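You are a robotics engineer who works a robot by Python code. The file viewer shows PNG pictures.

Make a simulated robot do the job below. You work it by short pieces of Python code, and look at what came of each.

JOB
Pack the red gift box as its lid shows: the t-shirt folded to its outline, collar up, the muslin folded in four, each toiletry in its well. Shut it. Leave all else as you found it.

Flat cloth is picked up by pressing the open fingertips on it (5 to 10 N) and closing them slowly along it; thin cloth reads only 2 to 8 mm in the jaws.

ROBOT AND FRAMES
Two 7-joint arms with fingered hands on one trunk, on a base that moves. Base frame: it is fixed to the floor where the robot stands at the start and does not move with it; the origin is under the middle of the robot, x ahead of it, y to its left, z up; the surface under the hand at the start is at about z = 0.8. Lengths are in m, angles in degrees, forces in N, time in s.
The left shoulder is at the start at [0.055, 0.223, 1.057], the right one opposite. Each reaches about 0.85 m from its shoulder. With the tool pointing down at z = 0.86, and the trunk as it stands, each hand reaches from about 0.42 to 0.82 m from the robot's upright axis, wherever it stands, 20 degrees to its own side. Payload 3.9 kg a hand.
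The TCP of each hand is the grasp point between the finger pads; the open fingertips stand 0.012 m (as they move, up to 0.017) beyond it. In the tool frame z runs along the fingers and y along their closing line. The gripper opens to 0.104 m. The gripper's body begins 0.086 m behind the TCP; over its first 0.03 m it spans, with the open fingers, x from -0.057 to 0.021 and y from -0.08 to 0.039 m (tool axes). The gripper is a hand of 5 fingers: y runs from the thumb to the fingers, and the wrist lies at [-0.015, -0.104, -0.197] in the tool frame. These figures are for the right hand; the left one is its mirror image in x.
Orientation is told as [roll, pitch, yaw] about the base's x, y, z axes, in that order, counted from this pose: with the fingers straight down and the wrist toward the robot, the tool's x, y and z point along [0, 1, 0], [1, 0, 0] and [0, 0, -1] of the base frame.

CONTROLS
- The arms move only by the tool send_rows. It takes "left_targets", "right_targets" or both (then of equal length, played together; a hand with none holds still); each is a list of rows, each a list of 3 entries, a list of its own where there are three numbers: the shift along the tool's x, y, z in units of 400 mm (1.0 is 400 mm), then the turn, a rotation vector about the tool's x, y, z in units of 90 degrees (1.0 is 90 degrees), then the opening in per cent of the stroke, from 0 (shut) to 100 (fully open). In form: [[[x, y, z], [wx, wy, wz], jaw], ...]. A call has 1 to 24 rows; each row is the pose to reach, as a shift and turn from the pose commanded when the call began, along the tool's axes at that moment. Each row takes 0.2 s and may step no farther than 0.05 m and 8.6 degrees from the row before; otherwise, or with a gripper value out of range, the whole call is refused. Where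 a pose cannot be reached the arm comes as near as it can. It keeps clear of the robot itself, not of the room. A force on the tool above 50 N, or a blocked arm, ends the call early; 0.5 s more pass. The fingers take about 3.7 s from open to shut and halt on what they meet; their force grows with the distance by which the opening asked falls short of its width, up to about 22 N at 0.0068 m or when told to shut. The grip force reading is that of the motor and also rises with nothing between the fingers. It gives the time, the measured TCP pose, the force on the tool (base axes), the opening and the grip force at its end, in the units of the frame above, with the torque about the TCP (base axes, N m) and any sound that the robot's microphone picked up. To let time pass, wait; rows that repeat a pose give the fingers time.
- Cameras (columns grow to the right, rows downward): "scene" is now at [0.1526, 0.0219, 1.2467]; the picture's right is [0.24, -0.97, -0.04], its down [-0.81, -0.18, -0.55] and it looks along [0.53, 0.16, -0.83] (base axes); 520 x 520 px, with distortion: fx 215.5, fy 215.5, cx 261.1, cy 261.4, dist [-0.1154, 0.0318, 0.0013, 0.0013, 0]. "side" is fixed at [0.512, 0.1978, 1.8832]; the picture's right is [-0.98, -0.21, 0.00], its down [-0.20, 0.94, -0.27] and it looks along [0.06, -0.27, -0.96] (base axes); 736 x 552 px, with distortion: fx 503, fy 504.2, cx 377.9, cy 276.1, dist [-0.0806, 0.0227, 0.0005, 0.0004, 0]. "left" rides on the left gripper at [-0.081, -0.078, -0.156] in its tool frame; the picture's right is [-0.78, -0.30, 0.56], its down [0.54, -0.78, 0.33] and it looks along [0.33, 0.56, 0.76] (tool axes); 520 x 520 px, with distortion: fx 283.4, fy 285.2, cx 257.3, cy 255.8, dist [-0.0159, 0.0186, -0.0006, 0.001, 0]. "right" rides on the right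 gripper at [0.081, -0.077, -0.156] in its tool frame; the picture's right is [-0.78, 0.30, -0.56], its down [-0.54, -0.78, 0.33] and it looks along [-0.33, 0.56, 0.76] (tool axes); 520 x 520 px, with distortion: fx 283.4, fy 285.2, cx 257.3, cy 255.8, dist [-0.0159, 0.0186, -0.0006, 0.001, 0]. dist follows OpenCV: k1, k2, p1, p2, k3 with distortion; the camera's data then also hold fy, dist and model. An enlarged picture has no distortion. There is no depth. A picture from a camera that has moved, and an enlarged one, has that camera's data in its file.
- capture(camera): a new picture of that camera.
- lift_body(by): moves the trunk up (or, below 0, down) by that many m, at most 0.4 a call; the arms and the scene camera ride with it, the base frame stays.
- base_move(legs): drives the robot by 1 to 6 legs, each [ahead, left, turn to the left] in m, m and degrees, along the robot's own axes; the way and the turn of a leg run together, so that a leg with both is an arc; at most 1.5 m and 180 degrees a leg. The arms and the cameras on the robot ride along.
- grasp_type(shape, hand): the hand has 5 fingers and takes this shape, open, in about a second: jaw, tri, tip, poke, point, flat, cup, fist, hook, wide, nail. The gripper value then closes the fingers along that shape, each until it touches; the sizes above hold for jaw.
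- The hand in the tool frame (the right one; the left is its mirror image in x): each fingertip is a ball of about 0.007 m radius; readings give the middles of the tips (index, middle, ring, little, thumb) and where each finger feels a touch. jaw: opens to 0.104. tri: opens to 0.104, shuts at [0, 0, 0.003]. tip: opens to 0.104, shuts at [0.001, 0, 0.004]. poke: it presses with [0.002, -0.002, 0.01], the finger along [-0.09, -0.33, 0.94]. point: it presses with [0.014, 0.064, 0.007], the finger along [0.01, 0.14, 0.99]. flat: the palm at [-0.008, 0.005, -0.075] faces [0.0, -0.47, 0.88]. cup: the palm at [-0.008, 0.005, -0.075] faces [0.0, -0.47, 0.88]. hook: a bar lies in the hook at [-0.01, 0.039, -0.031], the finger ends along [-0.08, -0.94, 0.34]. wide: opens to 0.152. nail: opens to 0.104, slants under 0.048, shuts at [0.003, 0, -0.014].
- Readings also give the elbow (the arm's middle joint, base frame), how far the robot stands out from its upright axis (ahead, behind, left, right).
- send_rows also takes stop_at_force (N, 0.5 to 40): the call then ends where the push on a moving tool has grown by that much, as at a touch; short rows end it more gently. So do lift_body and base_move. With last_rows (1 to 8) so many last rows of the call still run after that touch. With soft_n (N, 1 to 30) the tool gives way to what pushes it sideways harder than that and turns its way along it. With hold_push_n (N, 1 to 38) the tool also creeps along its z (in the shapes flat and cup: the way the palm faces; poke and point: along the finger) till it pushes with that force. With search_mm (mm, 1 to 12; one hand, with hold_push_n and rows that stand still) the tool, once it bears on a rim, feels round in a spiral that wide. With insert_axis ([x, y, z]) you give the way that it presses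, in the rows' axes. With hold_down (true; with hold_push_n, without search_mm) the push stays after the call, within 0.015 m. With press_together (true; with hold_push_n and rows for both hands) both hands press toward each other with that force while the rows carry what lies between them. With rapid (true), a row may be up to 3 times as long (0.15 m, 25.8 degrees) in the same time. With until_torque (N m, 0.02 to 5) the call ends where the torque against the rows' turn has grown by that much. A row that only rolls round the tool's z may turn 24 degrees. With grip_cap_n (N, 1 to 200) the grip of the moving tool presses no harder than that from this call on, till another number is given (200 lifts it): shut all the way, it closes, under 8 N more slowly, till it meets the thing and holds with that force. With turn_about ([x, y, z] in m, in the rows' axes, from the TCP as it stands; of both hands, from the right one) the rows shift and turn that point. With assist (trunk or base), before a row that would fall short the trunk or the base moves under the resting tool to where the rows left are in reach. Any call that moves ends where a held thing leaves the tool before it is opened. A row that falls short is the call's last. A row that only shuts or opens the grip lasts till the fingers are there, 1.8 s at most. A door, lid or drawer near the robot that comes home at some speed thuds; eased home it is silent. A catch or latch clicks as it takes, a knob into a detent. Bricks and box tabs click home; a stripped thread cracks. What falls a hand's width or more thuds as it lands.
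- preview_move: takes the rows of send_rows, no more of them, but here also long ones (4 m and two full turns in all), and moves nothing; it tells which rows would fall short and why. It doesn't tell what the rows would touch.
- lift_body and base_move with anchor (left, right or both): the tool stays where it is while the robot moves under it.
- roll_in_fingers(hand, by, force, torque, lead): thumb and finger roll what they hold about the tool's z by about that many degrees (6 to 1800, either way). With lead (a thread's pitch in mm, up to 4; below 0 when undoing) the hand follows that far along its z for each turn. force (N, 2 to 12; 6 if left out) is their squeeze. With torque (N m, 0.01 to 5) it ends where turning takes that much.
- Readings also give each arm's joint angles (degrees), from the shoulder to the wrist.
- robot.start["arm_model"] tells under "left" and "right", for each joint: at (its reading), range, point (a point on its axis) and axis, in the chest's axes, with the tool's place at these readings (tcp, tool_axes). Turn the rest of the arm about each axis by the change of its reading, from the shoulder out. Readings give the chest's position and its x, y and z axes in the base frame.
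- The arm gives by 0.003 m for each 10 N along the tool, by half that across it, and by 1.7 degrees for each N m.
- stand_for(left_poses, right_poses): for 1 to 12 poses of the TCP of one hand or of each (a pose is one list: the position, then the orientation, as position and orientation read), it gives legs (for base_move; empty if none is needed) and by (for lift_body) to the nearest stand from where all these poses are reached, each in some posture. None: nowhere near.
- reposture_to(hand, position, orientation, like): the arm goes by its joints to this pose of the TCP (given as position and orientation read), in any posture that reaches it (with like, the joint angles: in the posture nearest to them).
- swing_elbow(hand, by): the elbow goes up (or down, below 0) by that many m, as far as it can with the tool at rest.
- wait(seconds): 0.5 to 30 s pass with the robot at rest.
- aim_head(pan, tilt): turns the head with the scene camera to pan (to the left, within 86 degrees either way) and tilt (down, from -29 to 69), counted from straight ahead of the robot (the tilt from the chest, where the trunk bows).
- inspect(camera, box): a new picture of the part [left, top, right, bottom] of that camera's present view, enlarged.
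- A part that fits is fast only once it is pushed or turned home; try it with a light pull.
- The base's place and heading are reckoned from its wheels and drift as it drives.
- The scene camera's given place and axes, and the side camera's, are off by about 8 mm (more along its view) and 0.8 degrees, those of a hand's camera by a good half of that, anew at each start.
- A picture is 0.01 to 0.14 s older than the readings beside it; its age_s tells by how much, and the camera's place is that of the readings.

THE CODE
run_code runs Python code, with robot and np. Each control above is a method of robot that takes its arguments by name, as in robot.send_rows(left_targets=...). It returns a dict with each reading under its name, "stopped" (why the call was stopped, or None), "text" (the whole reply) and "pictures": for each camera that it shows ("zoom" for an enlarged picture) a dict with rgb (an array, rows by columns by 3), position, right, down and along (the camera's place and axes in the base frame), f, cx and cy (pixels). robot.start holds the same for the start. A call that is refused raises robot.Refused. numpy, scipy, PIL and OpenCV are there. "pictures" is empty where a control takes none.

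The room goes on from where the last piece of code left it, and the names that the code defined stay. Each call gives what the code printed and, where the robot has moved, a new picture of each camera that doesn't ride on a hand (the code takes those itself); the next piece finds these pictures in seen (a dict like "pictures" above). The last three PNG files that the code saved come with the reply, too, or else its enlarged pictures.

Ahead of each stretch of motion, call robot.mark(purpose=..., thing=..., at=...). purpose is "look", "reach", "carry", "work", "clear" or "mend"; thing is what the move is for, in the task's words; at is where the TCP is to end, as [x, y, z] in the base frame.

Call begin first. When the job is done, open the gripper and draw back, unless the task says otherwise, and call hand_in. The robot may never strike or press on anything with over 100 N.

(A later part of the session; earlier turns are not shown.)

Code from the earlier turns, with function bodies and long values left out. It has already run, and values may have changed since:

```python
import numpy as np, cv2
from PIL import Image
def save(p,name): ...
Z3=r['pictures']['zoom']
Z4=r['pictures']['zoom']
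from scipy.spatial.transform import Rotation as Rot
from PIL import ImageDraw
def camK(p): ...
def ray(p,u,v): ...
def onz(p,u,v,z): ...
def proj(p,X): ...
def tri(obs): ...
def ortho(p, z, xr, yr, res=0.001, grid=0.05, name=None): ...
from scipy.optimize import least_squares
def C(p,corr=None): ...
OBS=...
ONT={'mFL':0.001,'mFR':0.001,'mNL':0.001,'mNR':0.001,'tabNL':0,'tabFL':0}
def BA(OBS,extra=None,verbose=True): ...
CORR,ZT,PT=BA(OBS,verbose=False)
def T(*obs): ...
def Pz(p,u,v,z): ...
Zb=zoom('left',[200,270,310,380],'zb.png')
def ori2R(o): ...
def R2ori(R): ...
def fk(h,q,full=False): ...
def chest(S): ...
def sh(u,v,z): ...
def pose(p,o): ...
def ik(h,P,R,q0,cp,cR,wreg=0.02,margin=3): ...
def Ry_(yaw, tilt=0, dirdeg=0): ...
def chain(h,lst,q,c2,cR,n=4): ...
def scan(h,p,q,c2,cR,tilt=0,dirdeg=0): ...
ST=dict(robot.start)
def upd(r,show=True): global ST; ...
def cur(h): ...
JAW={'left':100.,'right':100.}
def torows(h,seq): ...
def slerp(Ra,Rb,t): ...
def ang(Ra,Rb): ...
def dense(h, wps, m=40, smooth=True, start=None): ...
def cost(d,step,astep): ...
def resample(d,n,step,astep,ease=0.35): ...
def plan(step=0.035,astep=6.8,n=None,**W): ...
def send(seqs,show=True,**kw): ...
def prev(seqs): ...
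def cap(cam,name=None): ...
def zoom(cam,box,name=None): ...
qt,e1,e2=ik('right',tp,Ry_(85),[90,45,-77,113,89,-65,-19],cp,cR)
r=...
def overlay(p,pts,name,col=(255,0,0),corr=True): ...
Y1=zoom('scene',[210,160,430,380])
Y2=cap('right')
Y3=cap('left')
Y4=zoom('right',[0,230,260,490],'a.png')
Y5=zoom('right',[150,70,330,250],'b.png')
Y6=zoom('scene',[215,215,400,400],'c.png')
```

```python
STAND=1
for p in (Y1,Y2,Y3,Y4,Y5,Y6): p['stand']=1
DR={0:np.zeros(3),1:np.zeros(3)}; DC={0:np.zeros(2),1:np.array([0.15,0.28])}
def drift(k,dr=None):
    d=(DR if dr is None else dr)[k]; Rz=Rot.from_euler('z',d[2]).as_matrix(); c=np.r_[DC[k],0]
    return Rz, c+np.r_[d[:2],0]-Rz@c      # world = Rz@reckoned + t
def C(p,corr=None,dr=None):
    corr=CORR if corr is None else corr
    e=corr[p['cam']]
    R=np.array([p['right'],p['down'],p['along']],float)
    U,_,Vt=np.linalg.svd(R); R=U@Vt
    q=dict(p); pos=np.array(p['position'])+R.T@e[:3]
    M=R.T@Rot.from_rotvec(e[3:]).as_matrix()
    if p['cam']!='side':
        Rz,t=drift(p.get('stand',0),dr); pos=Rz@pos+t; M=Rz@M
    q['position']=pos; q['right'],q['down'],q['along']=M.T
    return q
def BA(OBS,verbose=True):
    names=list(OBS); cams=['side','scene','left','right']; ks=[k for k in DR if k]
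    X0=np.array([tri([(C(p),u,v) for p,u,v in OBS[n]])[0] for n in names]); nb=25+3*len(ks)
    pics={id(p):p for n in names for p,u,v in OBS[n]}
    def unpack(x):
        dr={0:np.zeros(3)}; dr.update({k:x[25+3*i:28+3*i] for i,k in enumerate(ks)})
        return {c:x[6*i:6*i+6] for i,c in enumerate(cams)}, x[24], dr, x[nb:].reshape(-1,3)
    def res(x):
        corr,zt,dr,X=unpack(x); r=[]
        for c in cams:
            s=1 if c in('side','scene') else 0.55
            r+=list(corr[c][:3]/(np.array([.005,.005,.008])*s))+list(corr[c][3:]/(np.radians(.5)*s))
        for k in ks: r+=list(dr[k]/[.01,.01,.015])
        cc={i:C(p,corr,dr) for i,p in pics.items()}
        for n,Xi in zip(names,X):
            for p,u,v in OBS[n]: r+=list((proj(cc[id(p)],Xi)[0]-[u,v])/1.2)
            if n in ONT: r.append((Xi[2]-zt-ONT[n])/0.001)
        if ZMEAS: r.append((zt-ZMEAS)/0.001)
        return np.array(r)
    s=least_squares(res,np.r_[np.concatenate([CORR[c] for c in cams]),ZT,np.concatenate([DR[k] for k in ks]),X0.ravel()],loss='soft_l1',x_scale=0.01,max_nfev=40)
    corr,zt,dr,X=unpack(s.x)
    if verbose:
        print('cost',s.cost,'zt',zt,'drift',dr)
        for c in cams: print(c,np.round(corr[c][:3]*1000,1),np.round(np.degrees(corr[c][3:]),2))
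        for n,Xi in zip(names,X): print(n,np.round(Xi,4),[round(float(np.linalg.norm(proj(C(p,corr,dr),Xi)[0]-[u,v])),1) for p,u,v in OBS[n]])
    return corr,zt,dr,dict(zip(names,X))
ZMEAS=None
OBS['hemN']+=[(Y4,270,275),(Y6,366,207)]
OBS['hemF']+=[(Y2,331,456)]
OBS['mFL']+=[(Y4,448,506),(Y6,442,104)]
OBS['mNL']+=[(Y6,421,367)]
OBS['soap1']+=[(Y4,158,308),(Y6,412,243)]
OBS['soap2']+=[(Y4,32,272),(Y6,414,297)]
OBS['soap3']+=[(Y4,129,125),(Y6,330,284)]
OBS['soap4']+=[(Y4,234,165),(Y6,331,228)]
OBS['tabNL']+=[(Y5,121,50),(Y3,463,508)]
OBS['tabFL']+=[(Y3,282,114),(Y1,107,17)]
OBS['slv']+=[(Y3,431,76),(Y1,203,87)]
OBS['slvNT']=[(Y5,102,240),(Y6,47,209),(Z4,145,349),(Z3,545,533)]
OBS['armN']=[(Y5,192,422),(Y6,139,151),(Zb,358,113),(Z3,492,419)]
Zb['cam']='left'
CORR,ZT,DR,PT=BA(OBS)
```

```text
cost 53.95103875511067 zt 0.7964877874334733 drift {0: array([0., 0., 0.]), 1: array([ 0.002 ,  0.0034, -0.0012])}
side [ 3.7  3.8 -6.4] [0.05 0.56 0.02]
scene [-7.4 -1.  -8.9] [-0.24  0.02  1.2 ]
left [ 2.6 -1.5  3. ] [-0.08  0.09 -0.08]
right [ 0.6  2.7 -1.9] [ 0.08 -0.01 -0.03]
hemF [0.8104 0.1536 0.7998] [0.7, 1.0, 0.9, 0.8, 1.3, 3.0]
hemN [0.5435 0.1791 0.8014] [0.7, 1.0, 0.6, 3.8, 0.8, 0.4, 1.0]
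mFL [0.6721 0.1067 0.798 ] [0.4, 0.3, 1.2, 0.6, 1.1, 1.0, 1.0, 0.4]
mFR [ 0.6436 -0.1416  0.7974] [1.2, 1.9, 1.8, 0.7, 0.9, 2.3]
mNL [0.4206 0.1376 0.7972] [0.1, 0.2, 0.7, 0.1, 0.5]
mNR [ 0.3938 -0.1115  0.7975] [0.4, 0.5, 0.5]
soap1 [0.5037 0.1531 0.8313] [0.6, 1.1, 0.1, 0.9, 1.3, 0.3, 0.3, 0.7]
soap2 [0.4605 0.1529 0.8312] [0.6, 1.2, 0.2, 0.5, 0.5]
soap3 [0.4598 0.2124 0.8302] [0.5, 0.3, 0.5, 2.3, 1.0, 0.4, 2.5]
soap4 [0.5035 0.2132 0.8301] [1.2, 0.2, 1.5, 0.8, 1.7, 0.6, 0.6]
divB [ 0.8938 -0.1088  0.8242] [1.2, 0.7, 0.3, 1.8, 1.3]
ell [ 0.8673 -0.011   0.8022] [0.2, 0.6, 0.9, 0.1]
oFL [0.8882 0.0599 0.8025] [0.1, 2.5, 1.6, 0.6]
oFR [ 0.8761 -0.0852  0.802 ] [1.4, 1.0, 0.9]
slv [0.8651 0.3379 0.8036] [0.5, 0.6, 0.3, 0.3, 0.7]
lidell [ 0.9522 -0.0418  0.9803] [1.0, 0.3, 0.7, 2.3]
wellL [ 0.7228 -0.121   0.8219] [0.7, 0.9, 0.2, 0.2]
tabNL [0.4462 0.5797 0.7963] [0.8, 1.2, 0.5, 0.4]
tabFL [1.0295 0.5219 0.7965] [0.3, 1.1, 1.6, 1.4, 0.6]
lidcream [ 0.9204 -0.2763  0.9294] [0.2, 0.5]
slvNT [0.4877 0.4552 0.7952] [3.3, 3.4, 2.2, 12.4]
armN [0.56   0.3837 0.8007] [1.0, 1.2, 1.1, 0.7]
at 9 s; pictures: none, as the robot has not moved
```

```python
def cur(h):
    Rz,t=drift(STAND); return Rz@np.array(ST[h+'_position'],float)+t,Rz@ori2R(ST[h+'_orientation'])
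def cap(cam,name=None):
    p=robot.capture(camera=cam)['pictures'][cam]; p['cam']=cam; p['stand']=STAND
    if name: save(p,name)
    return p
def zoom(cam,box,name=None):
    p=robot.inspect(camera=cam, box=box)['pictures']['zoom']; p['cam']=cam; p['stand']=STAND
    if name: save(p,name)
    return p
def mark(purpose,thing,at): robot.mark(purpose=purpose,thing=thing,at=[round(float(a),3) for a in at])
SO=np.array([0.677,0.1664]); sa=np.radians(-5.3); SV=np.array([np.cos(sa),np.sin(sa)]); SU=np.array([-np.sin(sa),np.cos(sa)])
def uv(p): d=np.array(p[:2])-SO; return np.array([d@SU,d@SV])
pl=sh(.240,-.176,.822); pr=sh(.041,-.120,.822)
sq=plan(left=[(pl+[0,0,.05],Ry_(-80),46),(pl,Ry_(-80),46)],right=[(pr+[0,0,.04],Ry_(85),46),(pr,Ry_(85),46)])
print(len(sq['left'])); pv=prev(sq)
```

```text
14
every row is in reach
left fingertips at the last pose, as now bent (base frame): [[0.525, 0.359, 0.82], [0.542, 0.361, 0.819], [0.559, 0.363, 0.823], [0.573, 0.369, 0.842], [0.51, 0.476, 0.821]]
right fingertips at the last pose, as now bent (base frame): [[0.558, 0.273, 0.819], [0.575, 0.273, 0.818], [0.592, 0.271, 0.822], [0.607, 0.268, 0.841], [0.554, 0.156, 0.82]]
at 9 s; pictures: scene, side
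```

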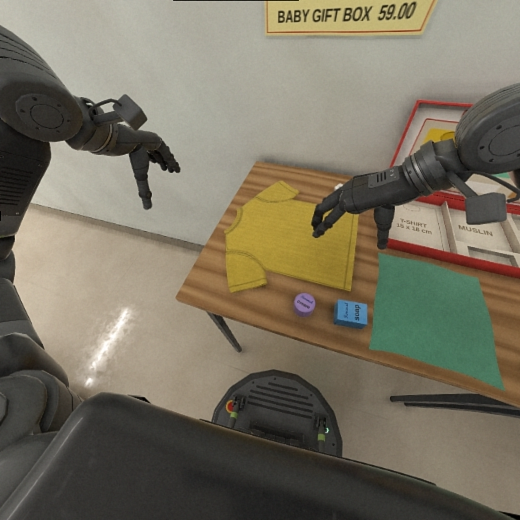

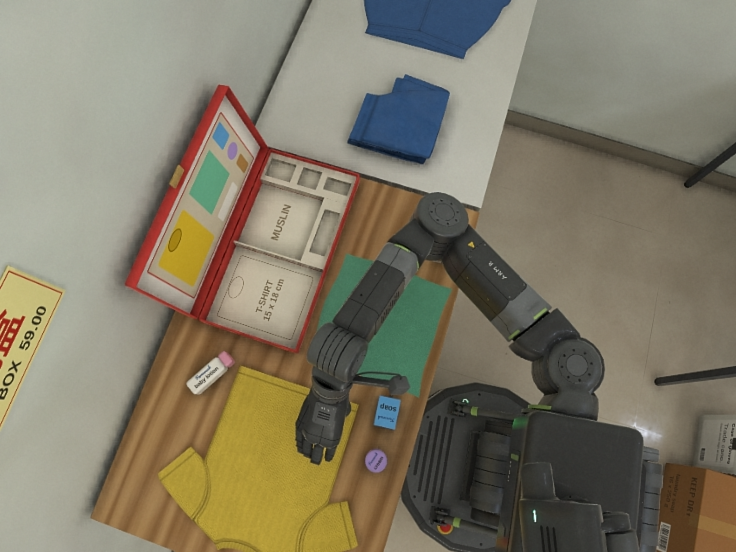

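```python
pl[2]=pr[2]=0.824
sq=plan(left=[(pl+[0,0,.05],Ry_(-80),46),(pl,Ry_(-80),46)],right=[(pr+[0,0,.04],Ry_(85),46),(pr,Ry_(85),46)])
mark('reach','t-shirt',pl)
r=send(sq); print(r['left_fingertips'],r['right_fingertips'])
a=cap('left','a.png'); b=cap('right','b.png')
```

```text
t 12.6 stopped: None
  left [0.5209, 0.4178, 0.8252] [0.1, 0.1, -79.8] F [0.0, -0.4, 0.1] w 0.0484 g 0.0 q [54.9, 54.2, -44.3, 127.3, 86.4, -74.9, -19.4]
  right [0.5593, 0.2147, 0.8242] [0.0, 0.1, 85.3] F [-0.1, 0.1, 0.0] w 0.048 g 0.0 q [81.7, 45.9, -75.5, 116.6, 91.0, -61.6, -18.5]
[[-0.0059, 0.0307, 0.004], [0.0105, 0.0305, 0.004], [0.0265, 0.0322, -0.0003], [0.042, 0.0328, -0.0114], [0.0, -0.0315, 0.0027]] [[0.0058, 0.0307, 0.0039], [-0.0111, 0.0309, 0.004], [-0.0274, 0.0321, 0.0002], [-0.0421, 0.0343, -0.0114], [-0.0006, -0.0317, 0.0026]]
at 13 s; pictures: scene, side, a.png, b.png
```

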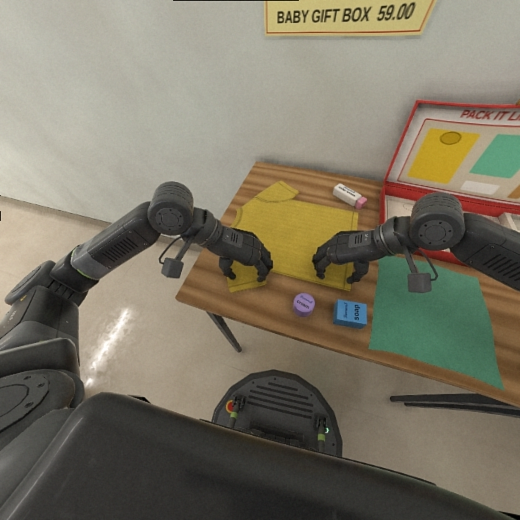

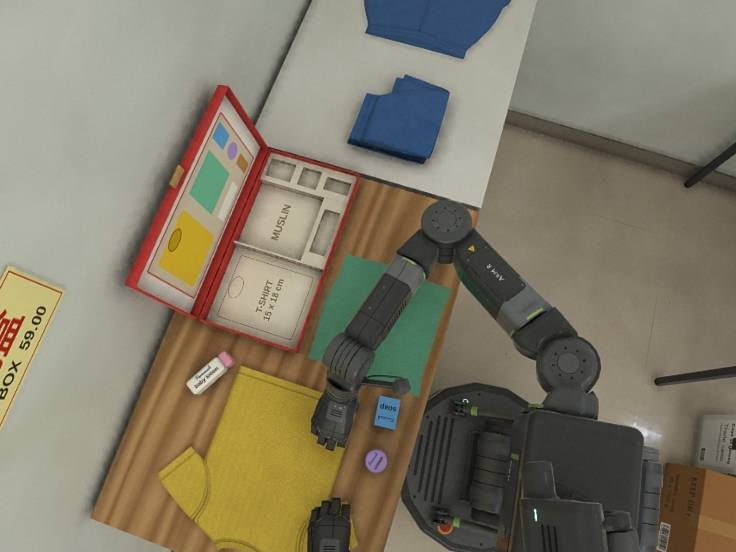

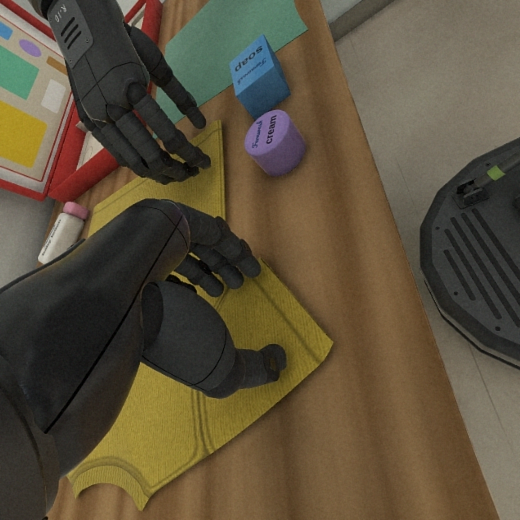

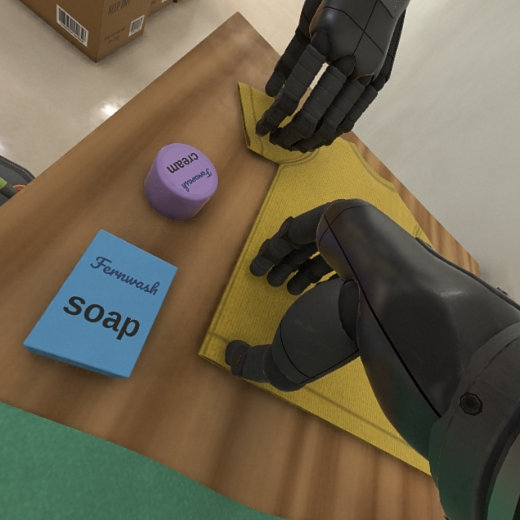

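```python
def rel(h,d,n,j0=None,j1=None,tool=False):
    P,R=cur(h); d=np.array(d,float); d=R@d if tool else d
    j0=JAW[h] if j0 is None else j0; j1=j0 if j1 is None else j1
    return [(P+d*k/n,R,j0+(j1-j0)*k/n) for k in range(1,n+1)]
sq={h:rel(h,[0,0,-0.011],3) for h in ['left','right']}
for h in sq: sq[h]+=[sq[h][-1]]*3
r=send(sq,hold_push_n=7); print(r['text'])
```

```text
t 14.3 stopped: None
  left [0.521, 0.4172, 0.813] [0.3, -0.1, -79.7] F [-0.2, 1.1, 8.5] w 0.0472 g 0.0 q [53.1, 54.3, -45.0, 126.9, 84.8, -73.4, -20.5]
  right [0.5587, 0.2151, 0.8125] [-0.2, 0.3, 85.2] F [-0.2, -0.5, 8.4] w 0.048 g 0.1 q [80.3, 45.6, -76.1, 116.3, 89.4, -60.8, -18.9]
time: 14.3
left_position: [0.521, 0.4172, 0.813]
left_orientation: [0.3, -0.1, -79.7]
left_contact_force: [-0.2, 1.1, 8.5]
left_mean force: [-0.38, 0.44, 10.51]
left_wrist_torque: [-0.05, 0.0, 0.02]
left_gripper_width: 0.0472
left_grasp_force: 0.0
left_shape: jaw
left_fingertips: [[-0.0059, 0.0307, 0.004], [0.0105, 0.0305, 0.004], [0.0265, 0.0322, -0.0003], [0.042, 0.0328, -0.0114], [0.0, -0.0315, 0.0027]]
left_joint angles: [53.1, 54.3, -45.0, 126.9, 84.8, -73.4, -20.5]
left_elbow: [0.351, 0.761, 0.921]
right_position: [0.5587, 0.2151, 0.8125]
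right_orientation: [-0.2, 0.3, 85.2]
right_contact_force: [-0.2, -0.5, 8.4]
right_mean force: [0.0, -0.32, 10.94]
right_wrist_torque: [-0.2, -0.01, 0.0]
right_gripper_width: 0.048
right_grasp_force: 0.1
right_shape: jaw
right_fingertips: [[0.0064, 0.0311, 0.0037], [-0.0111, 0.0309, 0.004], [-0.0274, 0.0321, 0.0002], [-0.0421, 0.0343, -0.0114], [-0.0006, -0.0317, 0.0026]]
right_joint angles: [80.3, 45.6, -76.1, 116.3, 89.4, -60.8, -18.9]
right_elbow: [0.437, -0.163, 0.984]
left joints allow a turn about the tool's z of: [180.0, -60.0]
right joints allow a turn about the tool's z of: [160.0, -170.0]
trunk travel left (down, up): [-0.181, 0.211]
robot x, y, heading: [0.15, 0.279, 0.1]
stands out: [0.48, 0.42, 0.56, 0.51]
chest position: [0.1636, 0.2795, 1.063]
chest axes: [[0.9874, 0.0053, -0.1581], [-0.0054, 1.0, -0.0004], [0.1581, 0.0012, 0.9874]]
head pan, tilt: [13.9, 47.3]
at 14 s; pictures: scene, side
```

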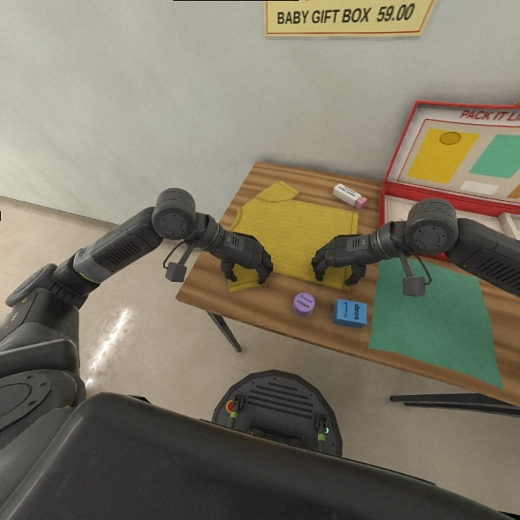

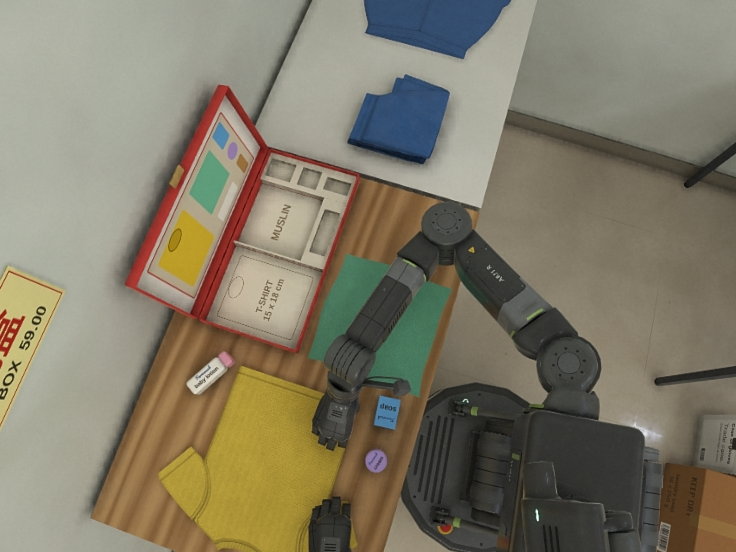

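```python
mark('work','t-shirt',cur('left')[0])
sq={h:rel(h,[0,0.019,0],12,46,0,tool=True) for h in ['left','right']}
for h in sq: sq[h]+=[sq[h][-1]]*3
r=send(sq,hold_push_n=7); print(r['text'])
a=cap('left','a.png'); b=cap('right','b.png')
```

```text
t 17.9 stopped: None
  left [0.5239, 0.3985, 0.8126] [0.1, -0.1, -79.8] F [-1.2, 0.4, 7.6] w 0.0043 g 22.0 q [54.6, 50.6, -46.6, 126.3, 82.5, -74.5, -17.9]
  right [0.5603, 0.2332, 0.8113] [-0.1, -0.2, 85.2] F [-0.5, -1.3, 6.8] w 0.0082 g 21.8 q [80.2, 42.6, -76.3, 115.2, 87.8, -60.5, -16.9]
time: 17.9
left_position: [0.5239, 0.3985, 0.8126]
left_orientation: [0.1, -0.1, -79.8]
left_contact_force: [-1.2, 0.4, 7.6]
left_mean force: [0.41, 1.33, 8.14]
left_wrist_torque: [-0.05, 0.06, -0.04]
left_gripper_width: 0.0043
left_grasp_force: 22.0
left_shape: jaw
left_fingertips: [[-0.0046, 0.0091, 0.0038], [0.0112, 0.0071, 0.0038], [0.0268, 0.0036, -0.0005], [0.0425, 0.0061, -0.0123], [0.0, -0.0058, 0.001]]
left_joint angles: [54.6, 50.6, -46.6, 126.3, 82.5, -74.5, -17.9]
left_elbow: [0.366, 0.747, 0.913]
right_position: [0.5603, 0.2332, 0.8113]
right_orientation: [-0.1, -0.2, 85.2]
right_contact_force: [-0.5, -1.3, 6.8]
right_mean force: [-0.17, -1.8, 7.98]
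right_wrist_torque: [0.1, 0.0, -0.01]
right_gripper_width: 0.0082
right_grasp_force: 21.8
right_shape: jaw
right_fingertips: [[0.0061, 0.0111, 0.003], [-0.0113, 0.0096, 0.0026], [-0.0259, 0.0082, 0.0], [-0.0432, 0.0099, -0.012], [0.0023, -0.004, 0.0]]
right_joint angles: [80.2, 42.6, -76.3, 115.2, 87.8, -60.5, -16.9]
right_elbow: [0.447, -0.15, 0.98]
left joints allow a turn about the tool's z of: [180.0, -80.0]
right joints allow a turn about the tool's z of: [160.0, -170.0]
trunk travel left (down, up): [-0.181, 0.211]
robot x, y, heading: [0.15, 0.279, 0.1]
stands out: [0.48, 0.42, 0.54, 0.5]
chest position: [0.1636, 0.2791, 1.063]
chest axes: [[0.9874, 0.0053, -0.1581], [-0.0054, 1.0, 0.0], [0.1581, 0.0009, 0.9874]]
head pan, tilt: [13.9, 47.3]
at 18 s; pictures: scene, side, a.png, b.png
```

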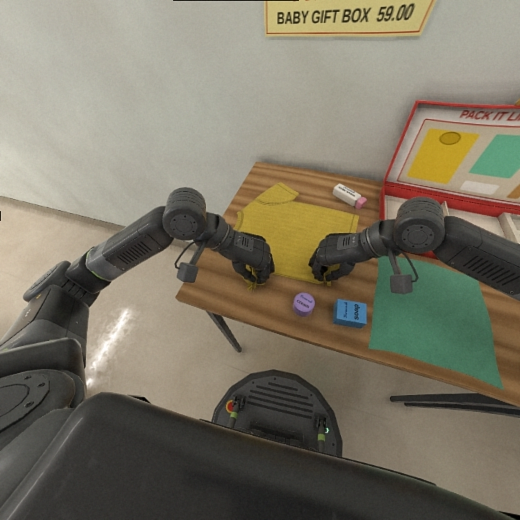

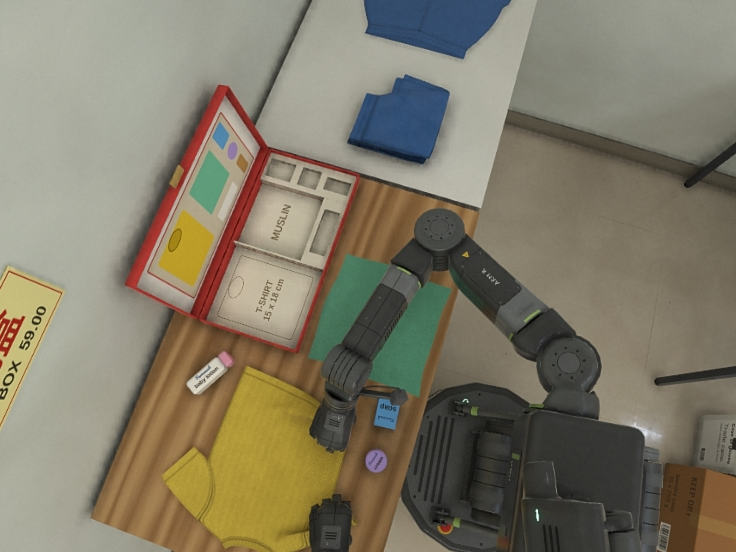

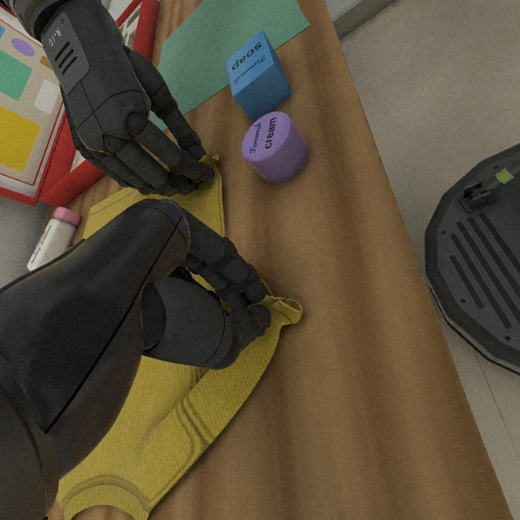

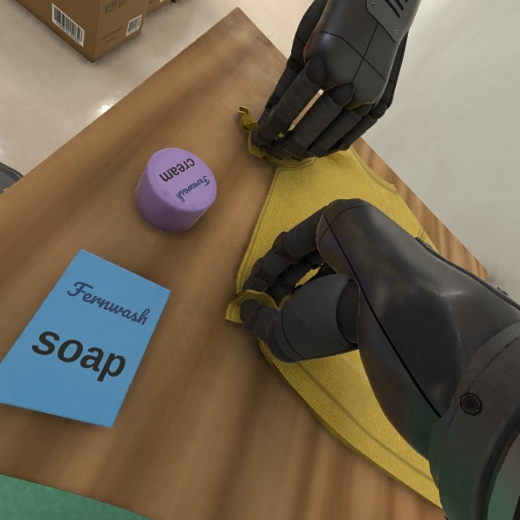

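```python
def shirtview(name='a.png',lines=(-.075,0,.075),cam='side',box=[140,330,420,552],z=0.801,xr=(0.42,0.98),yr=(0.08,0.60)):
    p=zoom(cam,box); res=0.0007
    I=ortho(C(p),z,xr,yr,res=res); D=ImageDraw.Draw(I)
    f=lambda P:((yr[1]-P[1])/res,(xr[1]-P[0])/res)
    for v in lines: D.line([f(sh(0,v,0)),f(sh(.36,v,0))],fill=(255,0,0))
    for h in ['left','right']:
        x,y=f(cur(h)[0]); D.ellipse([x-4,y-4,x+4,y+4],outline=(0,255,255))
    I.save(name); return p
shirtview(); shirtview('b.png',cam='scene',box=[210,160,400,330])
```

```text
at 18 s; pictures: a.png, b.png
```

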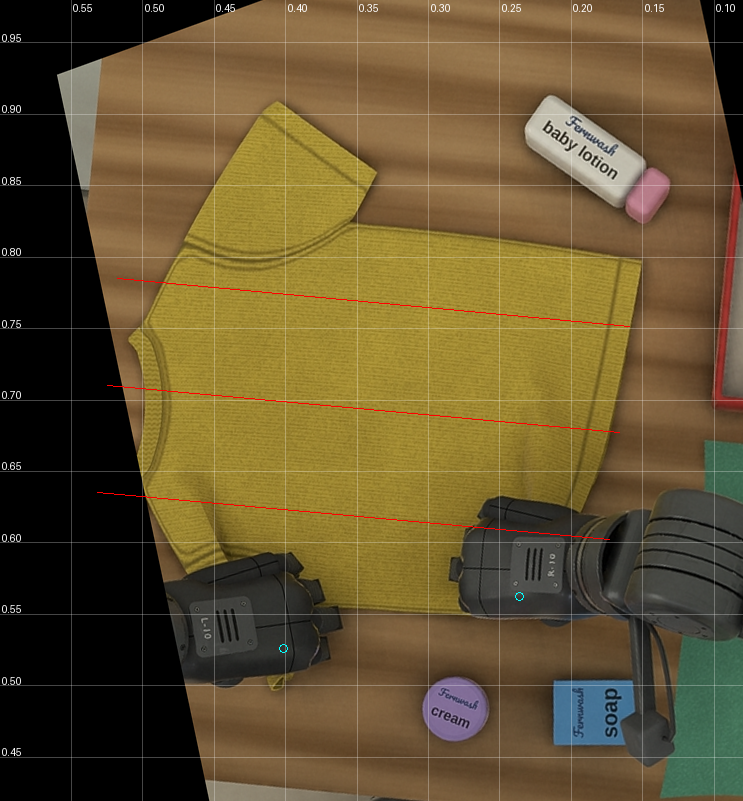

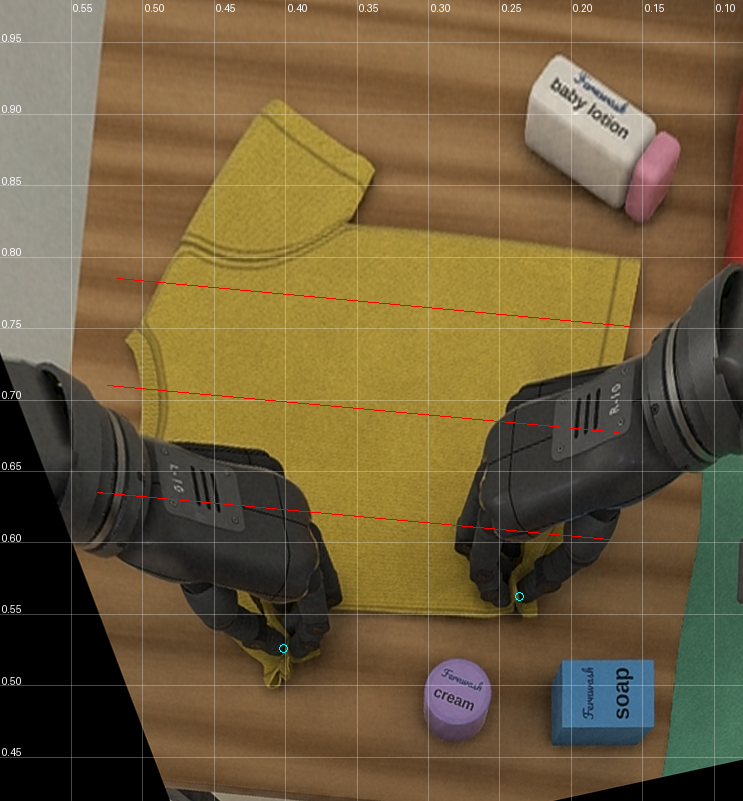

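```python
def arc(h,v1,z1,peak,R1,du=0,t0=0,t1=1,m=12,start=None,Rpow=1.0):
    P,R=start or cur(h); u0,v0=uv(P); out=[]
    for k in range(1,m+1):
        t=t0+(t1-t0)*k/m; s=(1-np.cos(np.pi*t))/2; s=0.5*s+0.5*t
        out.append((sh(u0+du*t,v0+(v1-v0)*s,P[2]+(z1-P[2])*s+peak*np.sin(np.pi*t)),slerp(R,R1,t**Rpow),0))
    return out
A0={h:cur(h) for h in ['left','right']}
AL=dict(v1=0.008,z1=0.838,peak=0.060,R1=Ry_(-95,38,-5),du=0.008); AR=dict(v1=-0.044,z1=0.834,peak=0.024,R1=Ry_(85,38,-5),du=-0.008)
full={'left':arc('left',**AL,m=16),'right':arc('right',**AR,m=16)}
prev(full)
```

```text
left hand would fall short: row 16 (row 16: joint 6 at its end (1 is at the shoulder); short by 0.013 m and 3.0 degrees; the last pose is in reach with the trunk moved by -0.15 m; with assist the robot looks for a place from which the rows are in reach)
left fingertips at the last pose, as now bent (base frame): [[0.698, 0.382, 0.834], [0.71, 0.382, 0.826], [0.725, 0.384, 0.818], [0.745, 0.38, 0.818], [0.704, 0.395, 0.834]]
right fingertips at the last pose, as now bent (base frame): [[0.631, 0.231, 0.832], [0.644, 0.228, 0.822], [0.658, 0.224, 0.814], [0.678, 0.225, 0.814], [0.634, 0.215, 0.831]]
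at 18 s; pictures: scene, side
```

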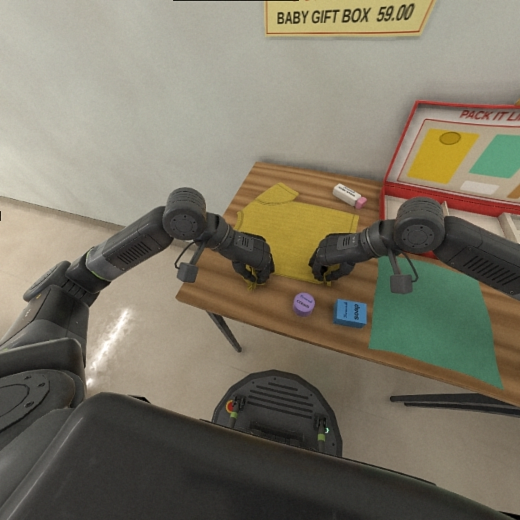

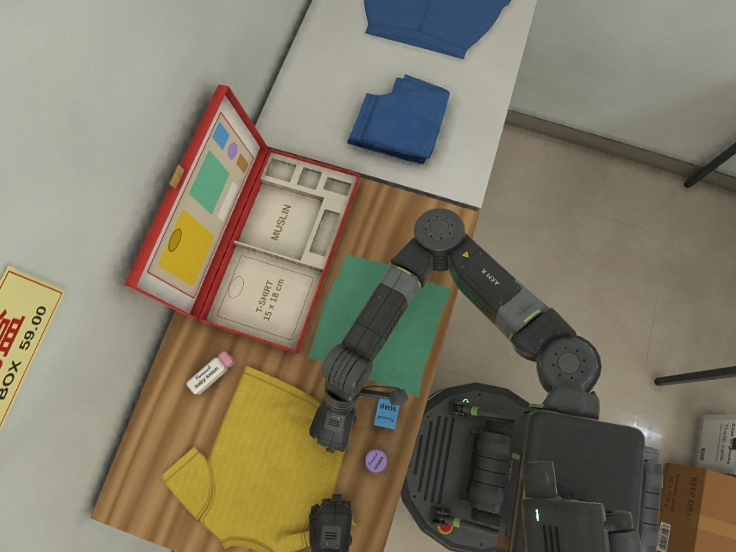

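```python
AL=dict(v1=0.002,z1=0.835,peak=0.058,R1=Ry_(-95,28,-5),du=0.008); AR=dict(v1=-0.055,z1=0.834,peak=0.020,R1=Ry_(85,38,-5),du=-0.008)
full={'left':arc('left',**AL,m=18),'right':arc('right',**AR,m=18)}
mark('work','t-shirt',full['left'][-1][0])
r=send({h:s[:13] for h,s in full.items()})
a=cap('left','a.png'); b=cap('right','b.png'); shirtview('c.png')
```

```text
t 21.2 stopped: None
  left [0.6589, 0.3916, 0.8709] [-20.2, 1.1, -90.6] F [-0.7, -0.8, 0.0] w 0.0004 g 21.8 q [77.9, 25.5, -49.9, 70.5, 101.0, -101.0, -39.8]
  right [0.6108, 0.2228, 0.8413] [27.6, 0.1, 84.9] F [0.0, 0.4, -0.3] w 0.0027 g 21.4 q [82.1, 31.4, -71.1, 81.5, 116.0, -81.0, -29.3]
at 21 s; pictures: scene, side, a.png, b.png, c.png
```

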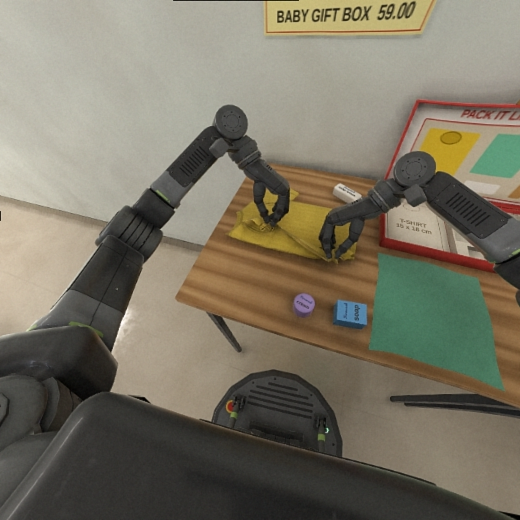

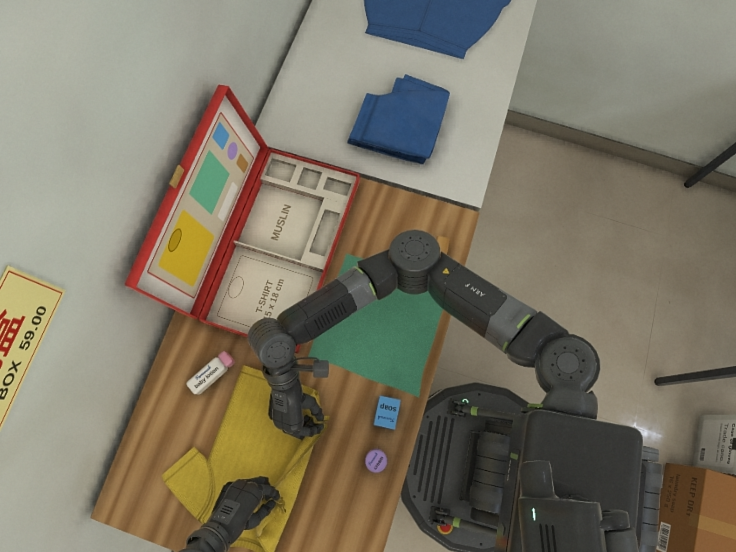

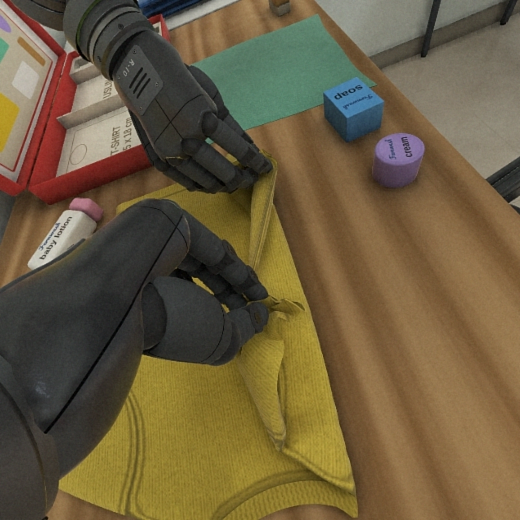

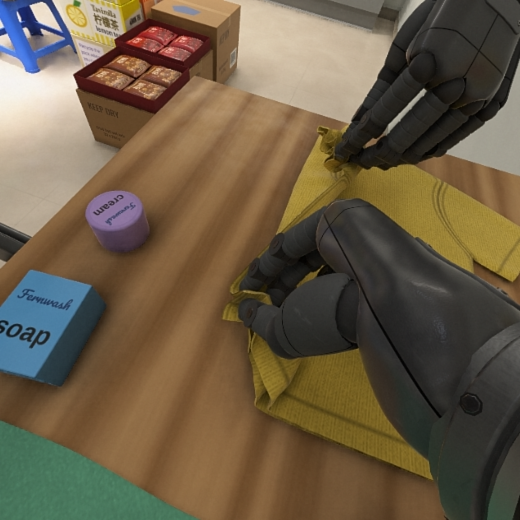

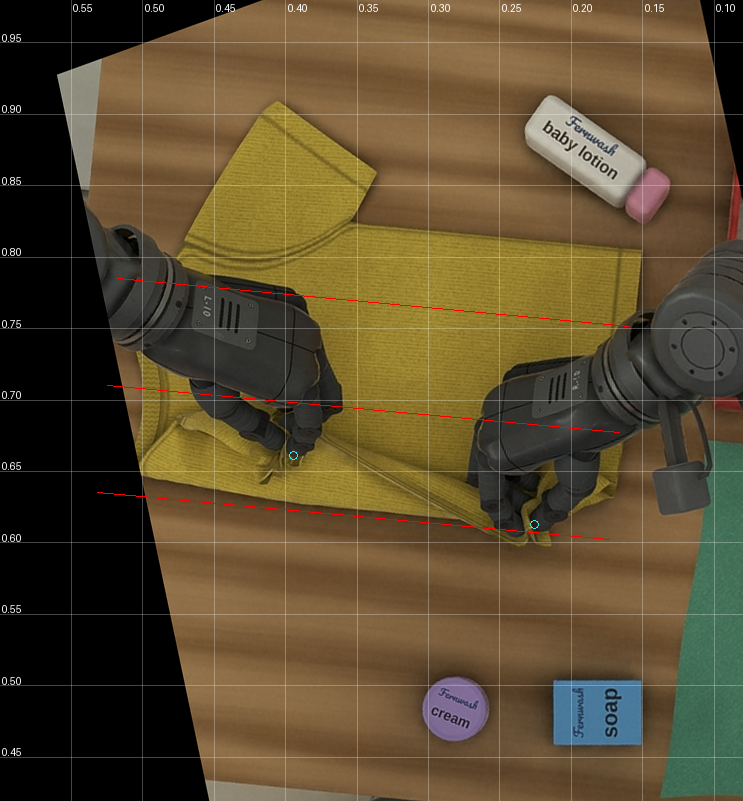

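```python
print(uv(cur('left')[0]),uv(cur('right')[0]))
sq=plan(step=0.01,astep=3,left=[(sh(.228,-0.008,.831),AL['R1'],0)],right=[(sh(.053,-0.050,.833),AR['R1'],0)])
r=send(sq)
a=cap('left','a.png'); b=cap('right','b.png'); shirtview('c.png')
```

```text
[ 0.2255 -0.037 ] [ 0.0531 -0.0695]
t 22.9 stopped: None
  left [0.6885, 0.3912, 0.8311] [-27.9, -0.3, -95.3] F [-0.5, -1.2, 0.2] w 0.0004 g 21.6 q [81.6, 14.7, -53.1, 42.6, 100.0, -107.7, -55.9]
  right [0.6299, 0.221, 0.8328] [37.7, 0.0, 85.0] F [0.3, 0.5, 0.1] w 0.0027 g 22.4 q [81.5, 24.8, -70.8, 65.1, 121.2, -89.6, -33.4]
at 23 s; pictures: scene, side, a.png, b.png, c.png
```

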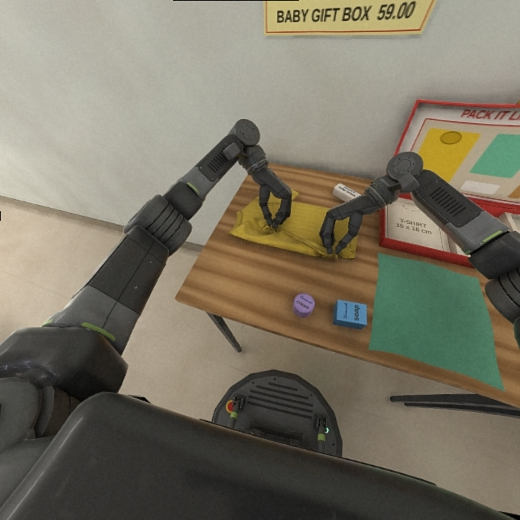

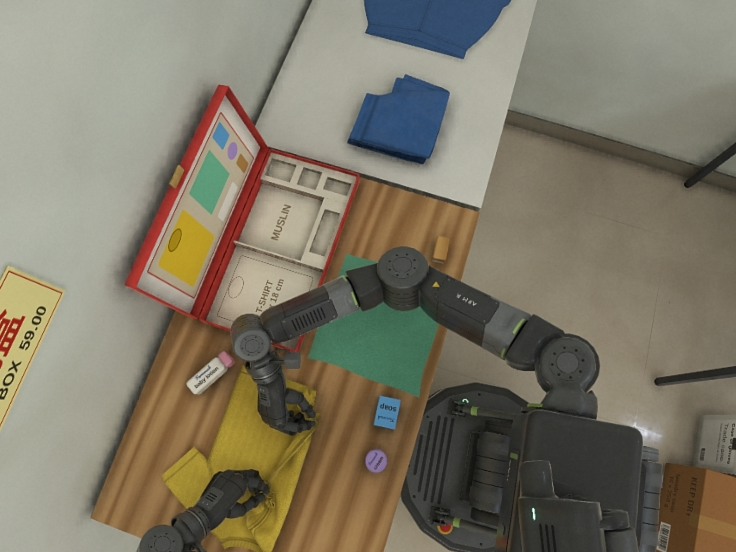

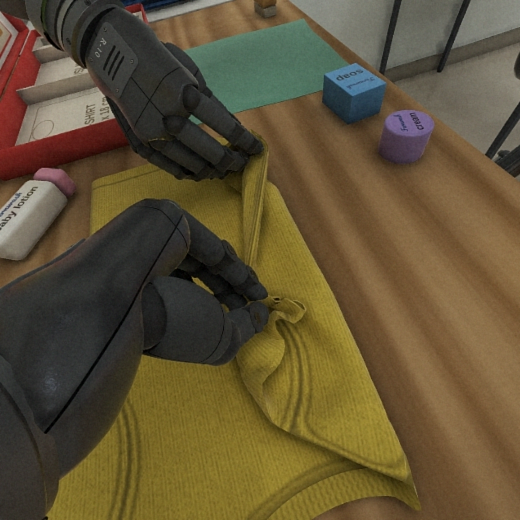

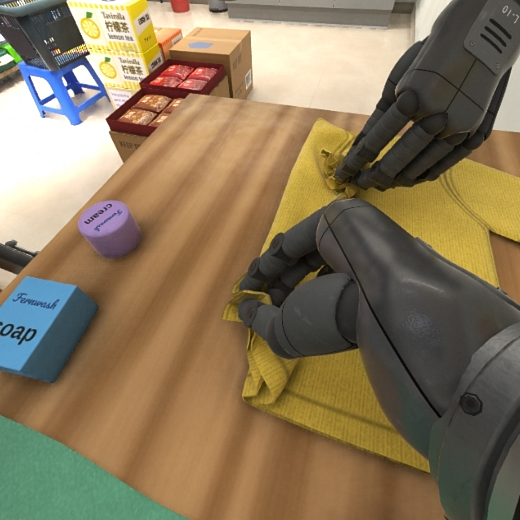

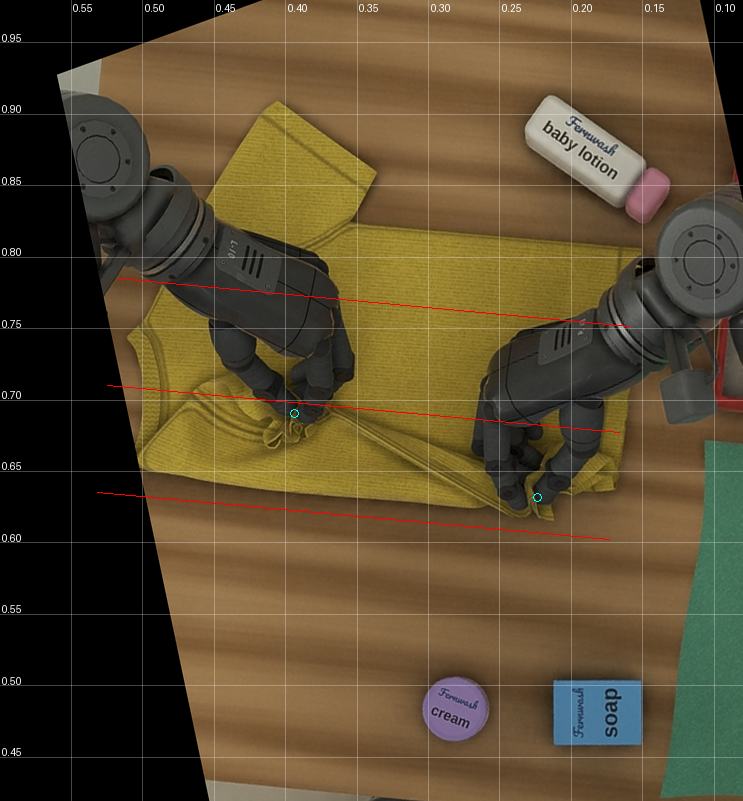

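```python
zoom('right',[180,240,380,440],'a.png'); zoom('left',[180,110,340,270],'b.png'); zoom('scene',[225,180,370,290],'c.png')
```

```text
at 23 s; pictures: a.png, b.png, c.png
```

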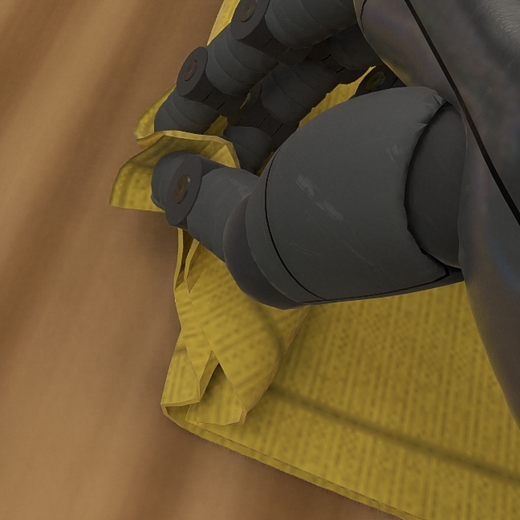

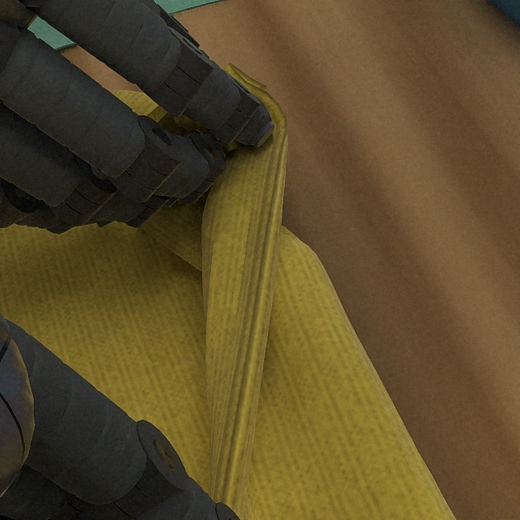

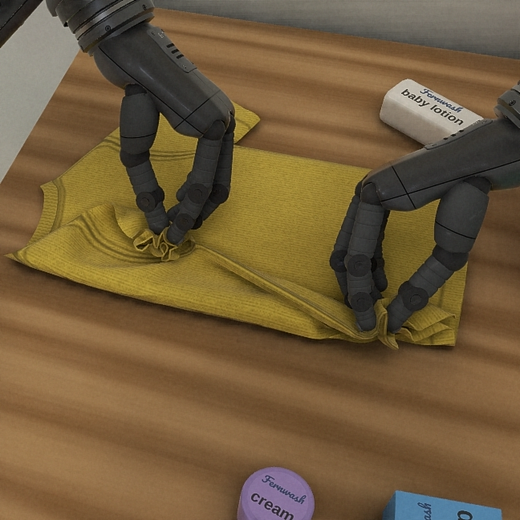

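```python
mark('mend','t-shirt',A0['left'][0])
uL,vL=uv(A0['left'][0]); uR,vR=uv(A0['right'][0])
full={'left':arc('left',v1=vL+0.002,z1=0.816,peak=0.055,R1=A0['left'][1],du=uL-uv(cur('left')[0])[0],m=14),
      'right':arc('right',v1=vR+0.002,z1=0.815,peak=0.018,R1=A0['right'][1],du=uR-uv(cur('right')[0])[0],m=14)}
r=send(full)
shirtview('c.png',cam='scene',box=[210,160,400,330]); a=cap('left','a.png'); b=cap('right','b.png')
```

```text
t 26.3 stopped: None
  left [0.5248, 0.3982, 0.8168] [0.0, 0.0, -79.7] F [0.6, -0.2, 1.2] w 0.0004 g 22.0 q [54.8, 50.1, -45.8, 126.4, 82.7, -75.5, -17.3]
  right [0.562, 0.2326, 0.8155] [0.2, -0.1, 85.3] F [0.0, -0.1, 0.3] w 0.0027 g 22.3 q [81.3, 42.7, -76.6, 115.0, 89.0, -60.6, -17.0]
at 26 s; pictures: scene, side, c.png, a.png, b.png
```

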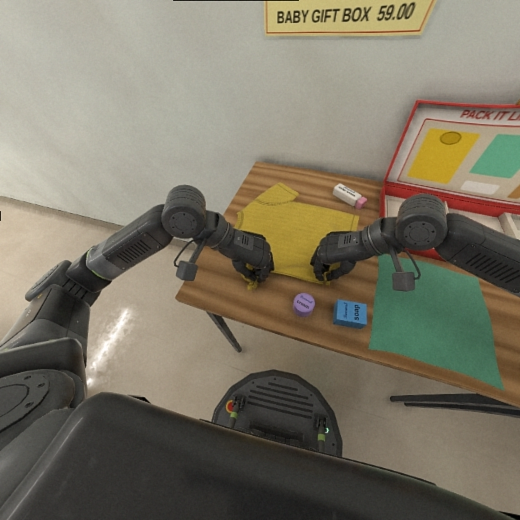

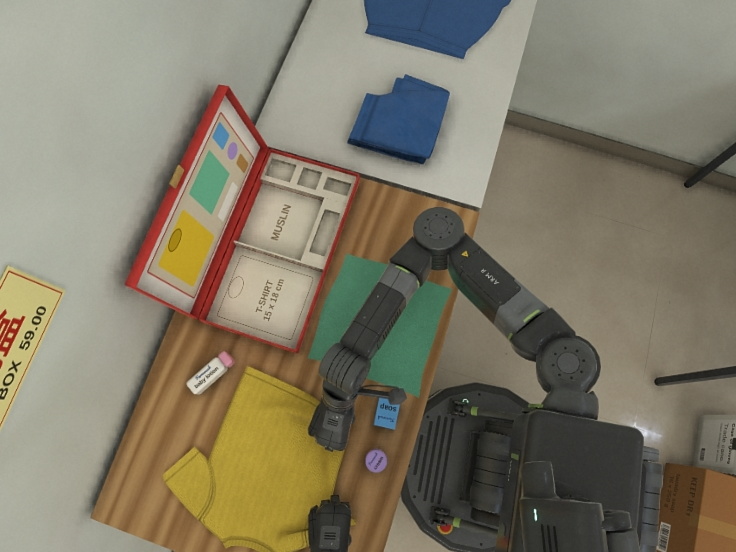

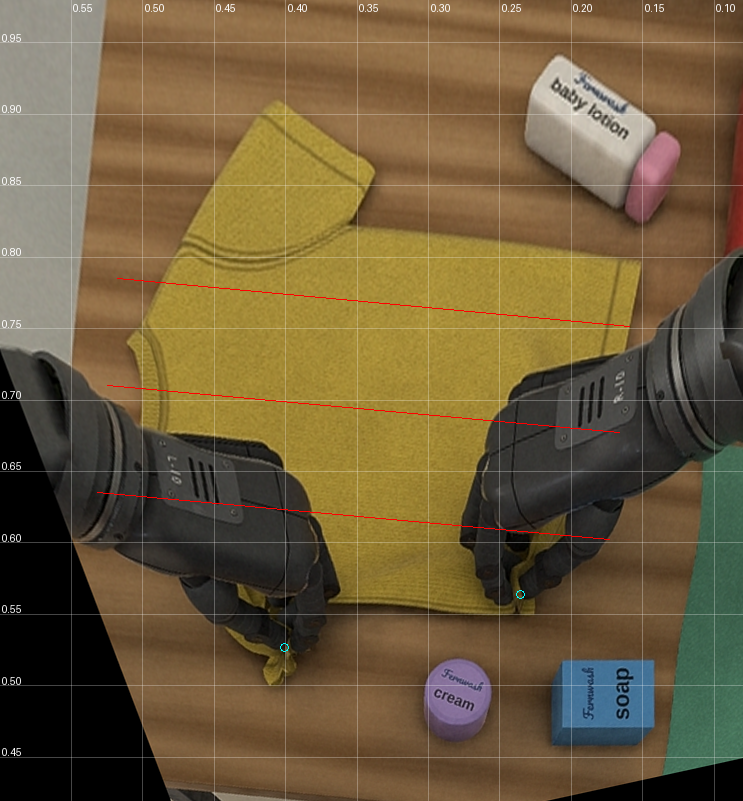

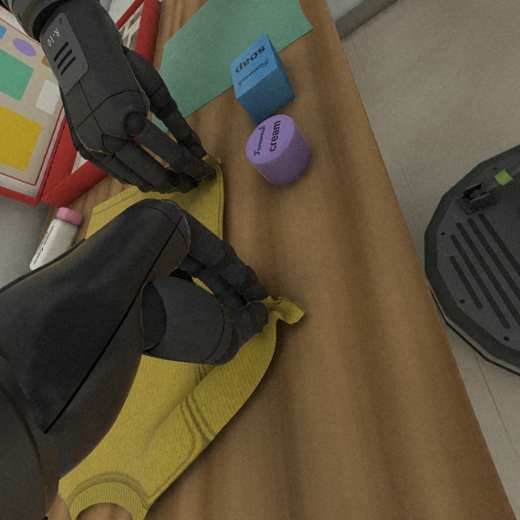

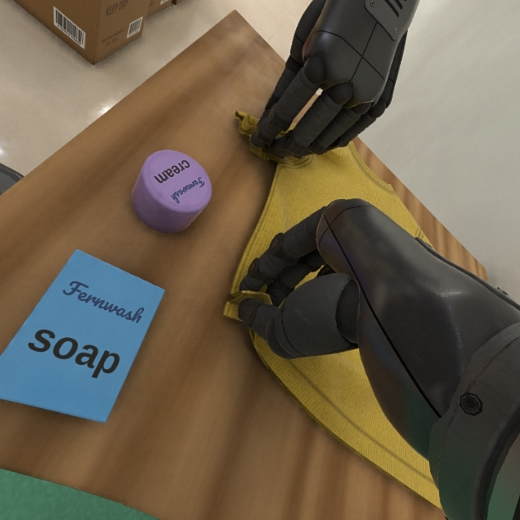

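```python
sq={}
for h in ['left','right']:
    P,R=cur(h); P1=P+[0,0,-0.003]
    sq[h]=[(P1,R,0)]*2+[(P1+R@np.array([0,-0.019*k/10,0]),R,46*k/10) for k in range(1,11)]
    sq[h]+=[sq[h][-1]]
r=send(sq,hold_push_n=4)
shirtview('c.png',cam='scene',box=[210,160,400,330]); a=cap('left','a.png'); b=cap('right','b.png')
```

```text
t 29.6 stopped: None
  left [0.5216, 0.4166, 0.813] [0.0, -0.3, -79.8] F [0.5, -1.7, 4.2] w 0.0394 g 6.9 q [52.5, 53.8, -44.2, 126.7, 85.0, -73.9, -20.6]
  right [0.5612, 0.2146, 0.8126] [0.2, -0.1, 85.3] F [-0.3, 1.4, 5.3] w 0.0472 g 0.1 q [80.2, 45.7, -75.9, 115.6, 90.3, -60.7, -19.7]
at 30 s; pictures: scene, side, c.png, a.png, b.png
```

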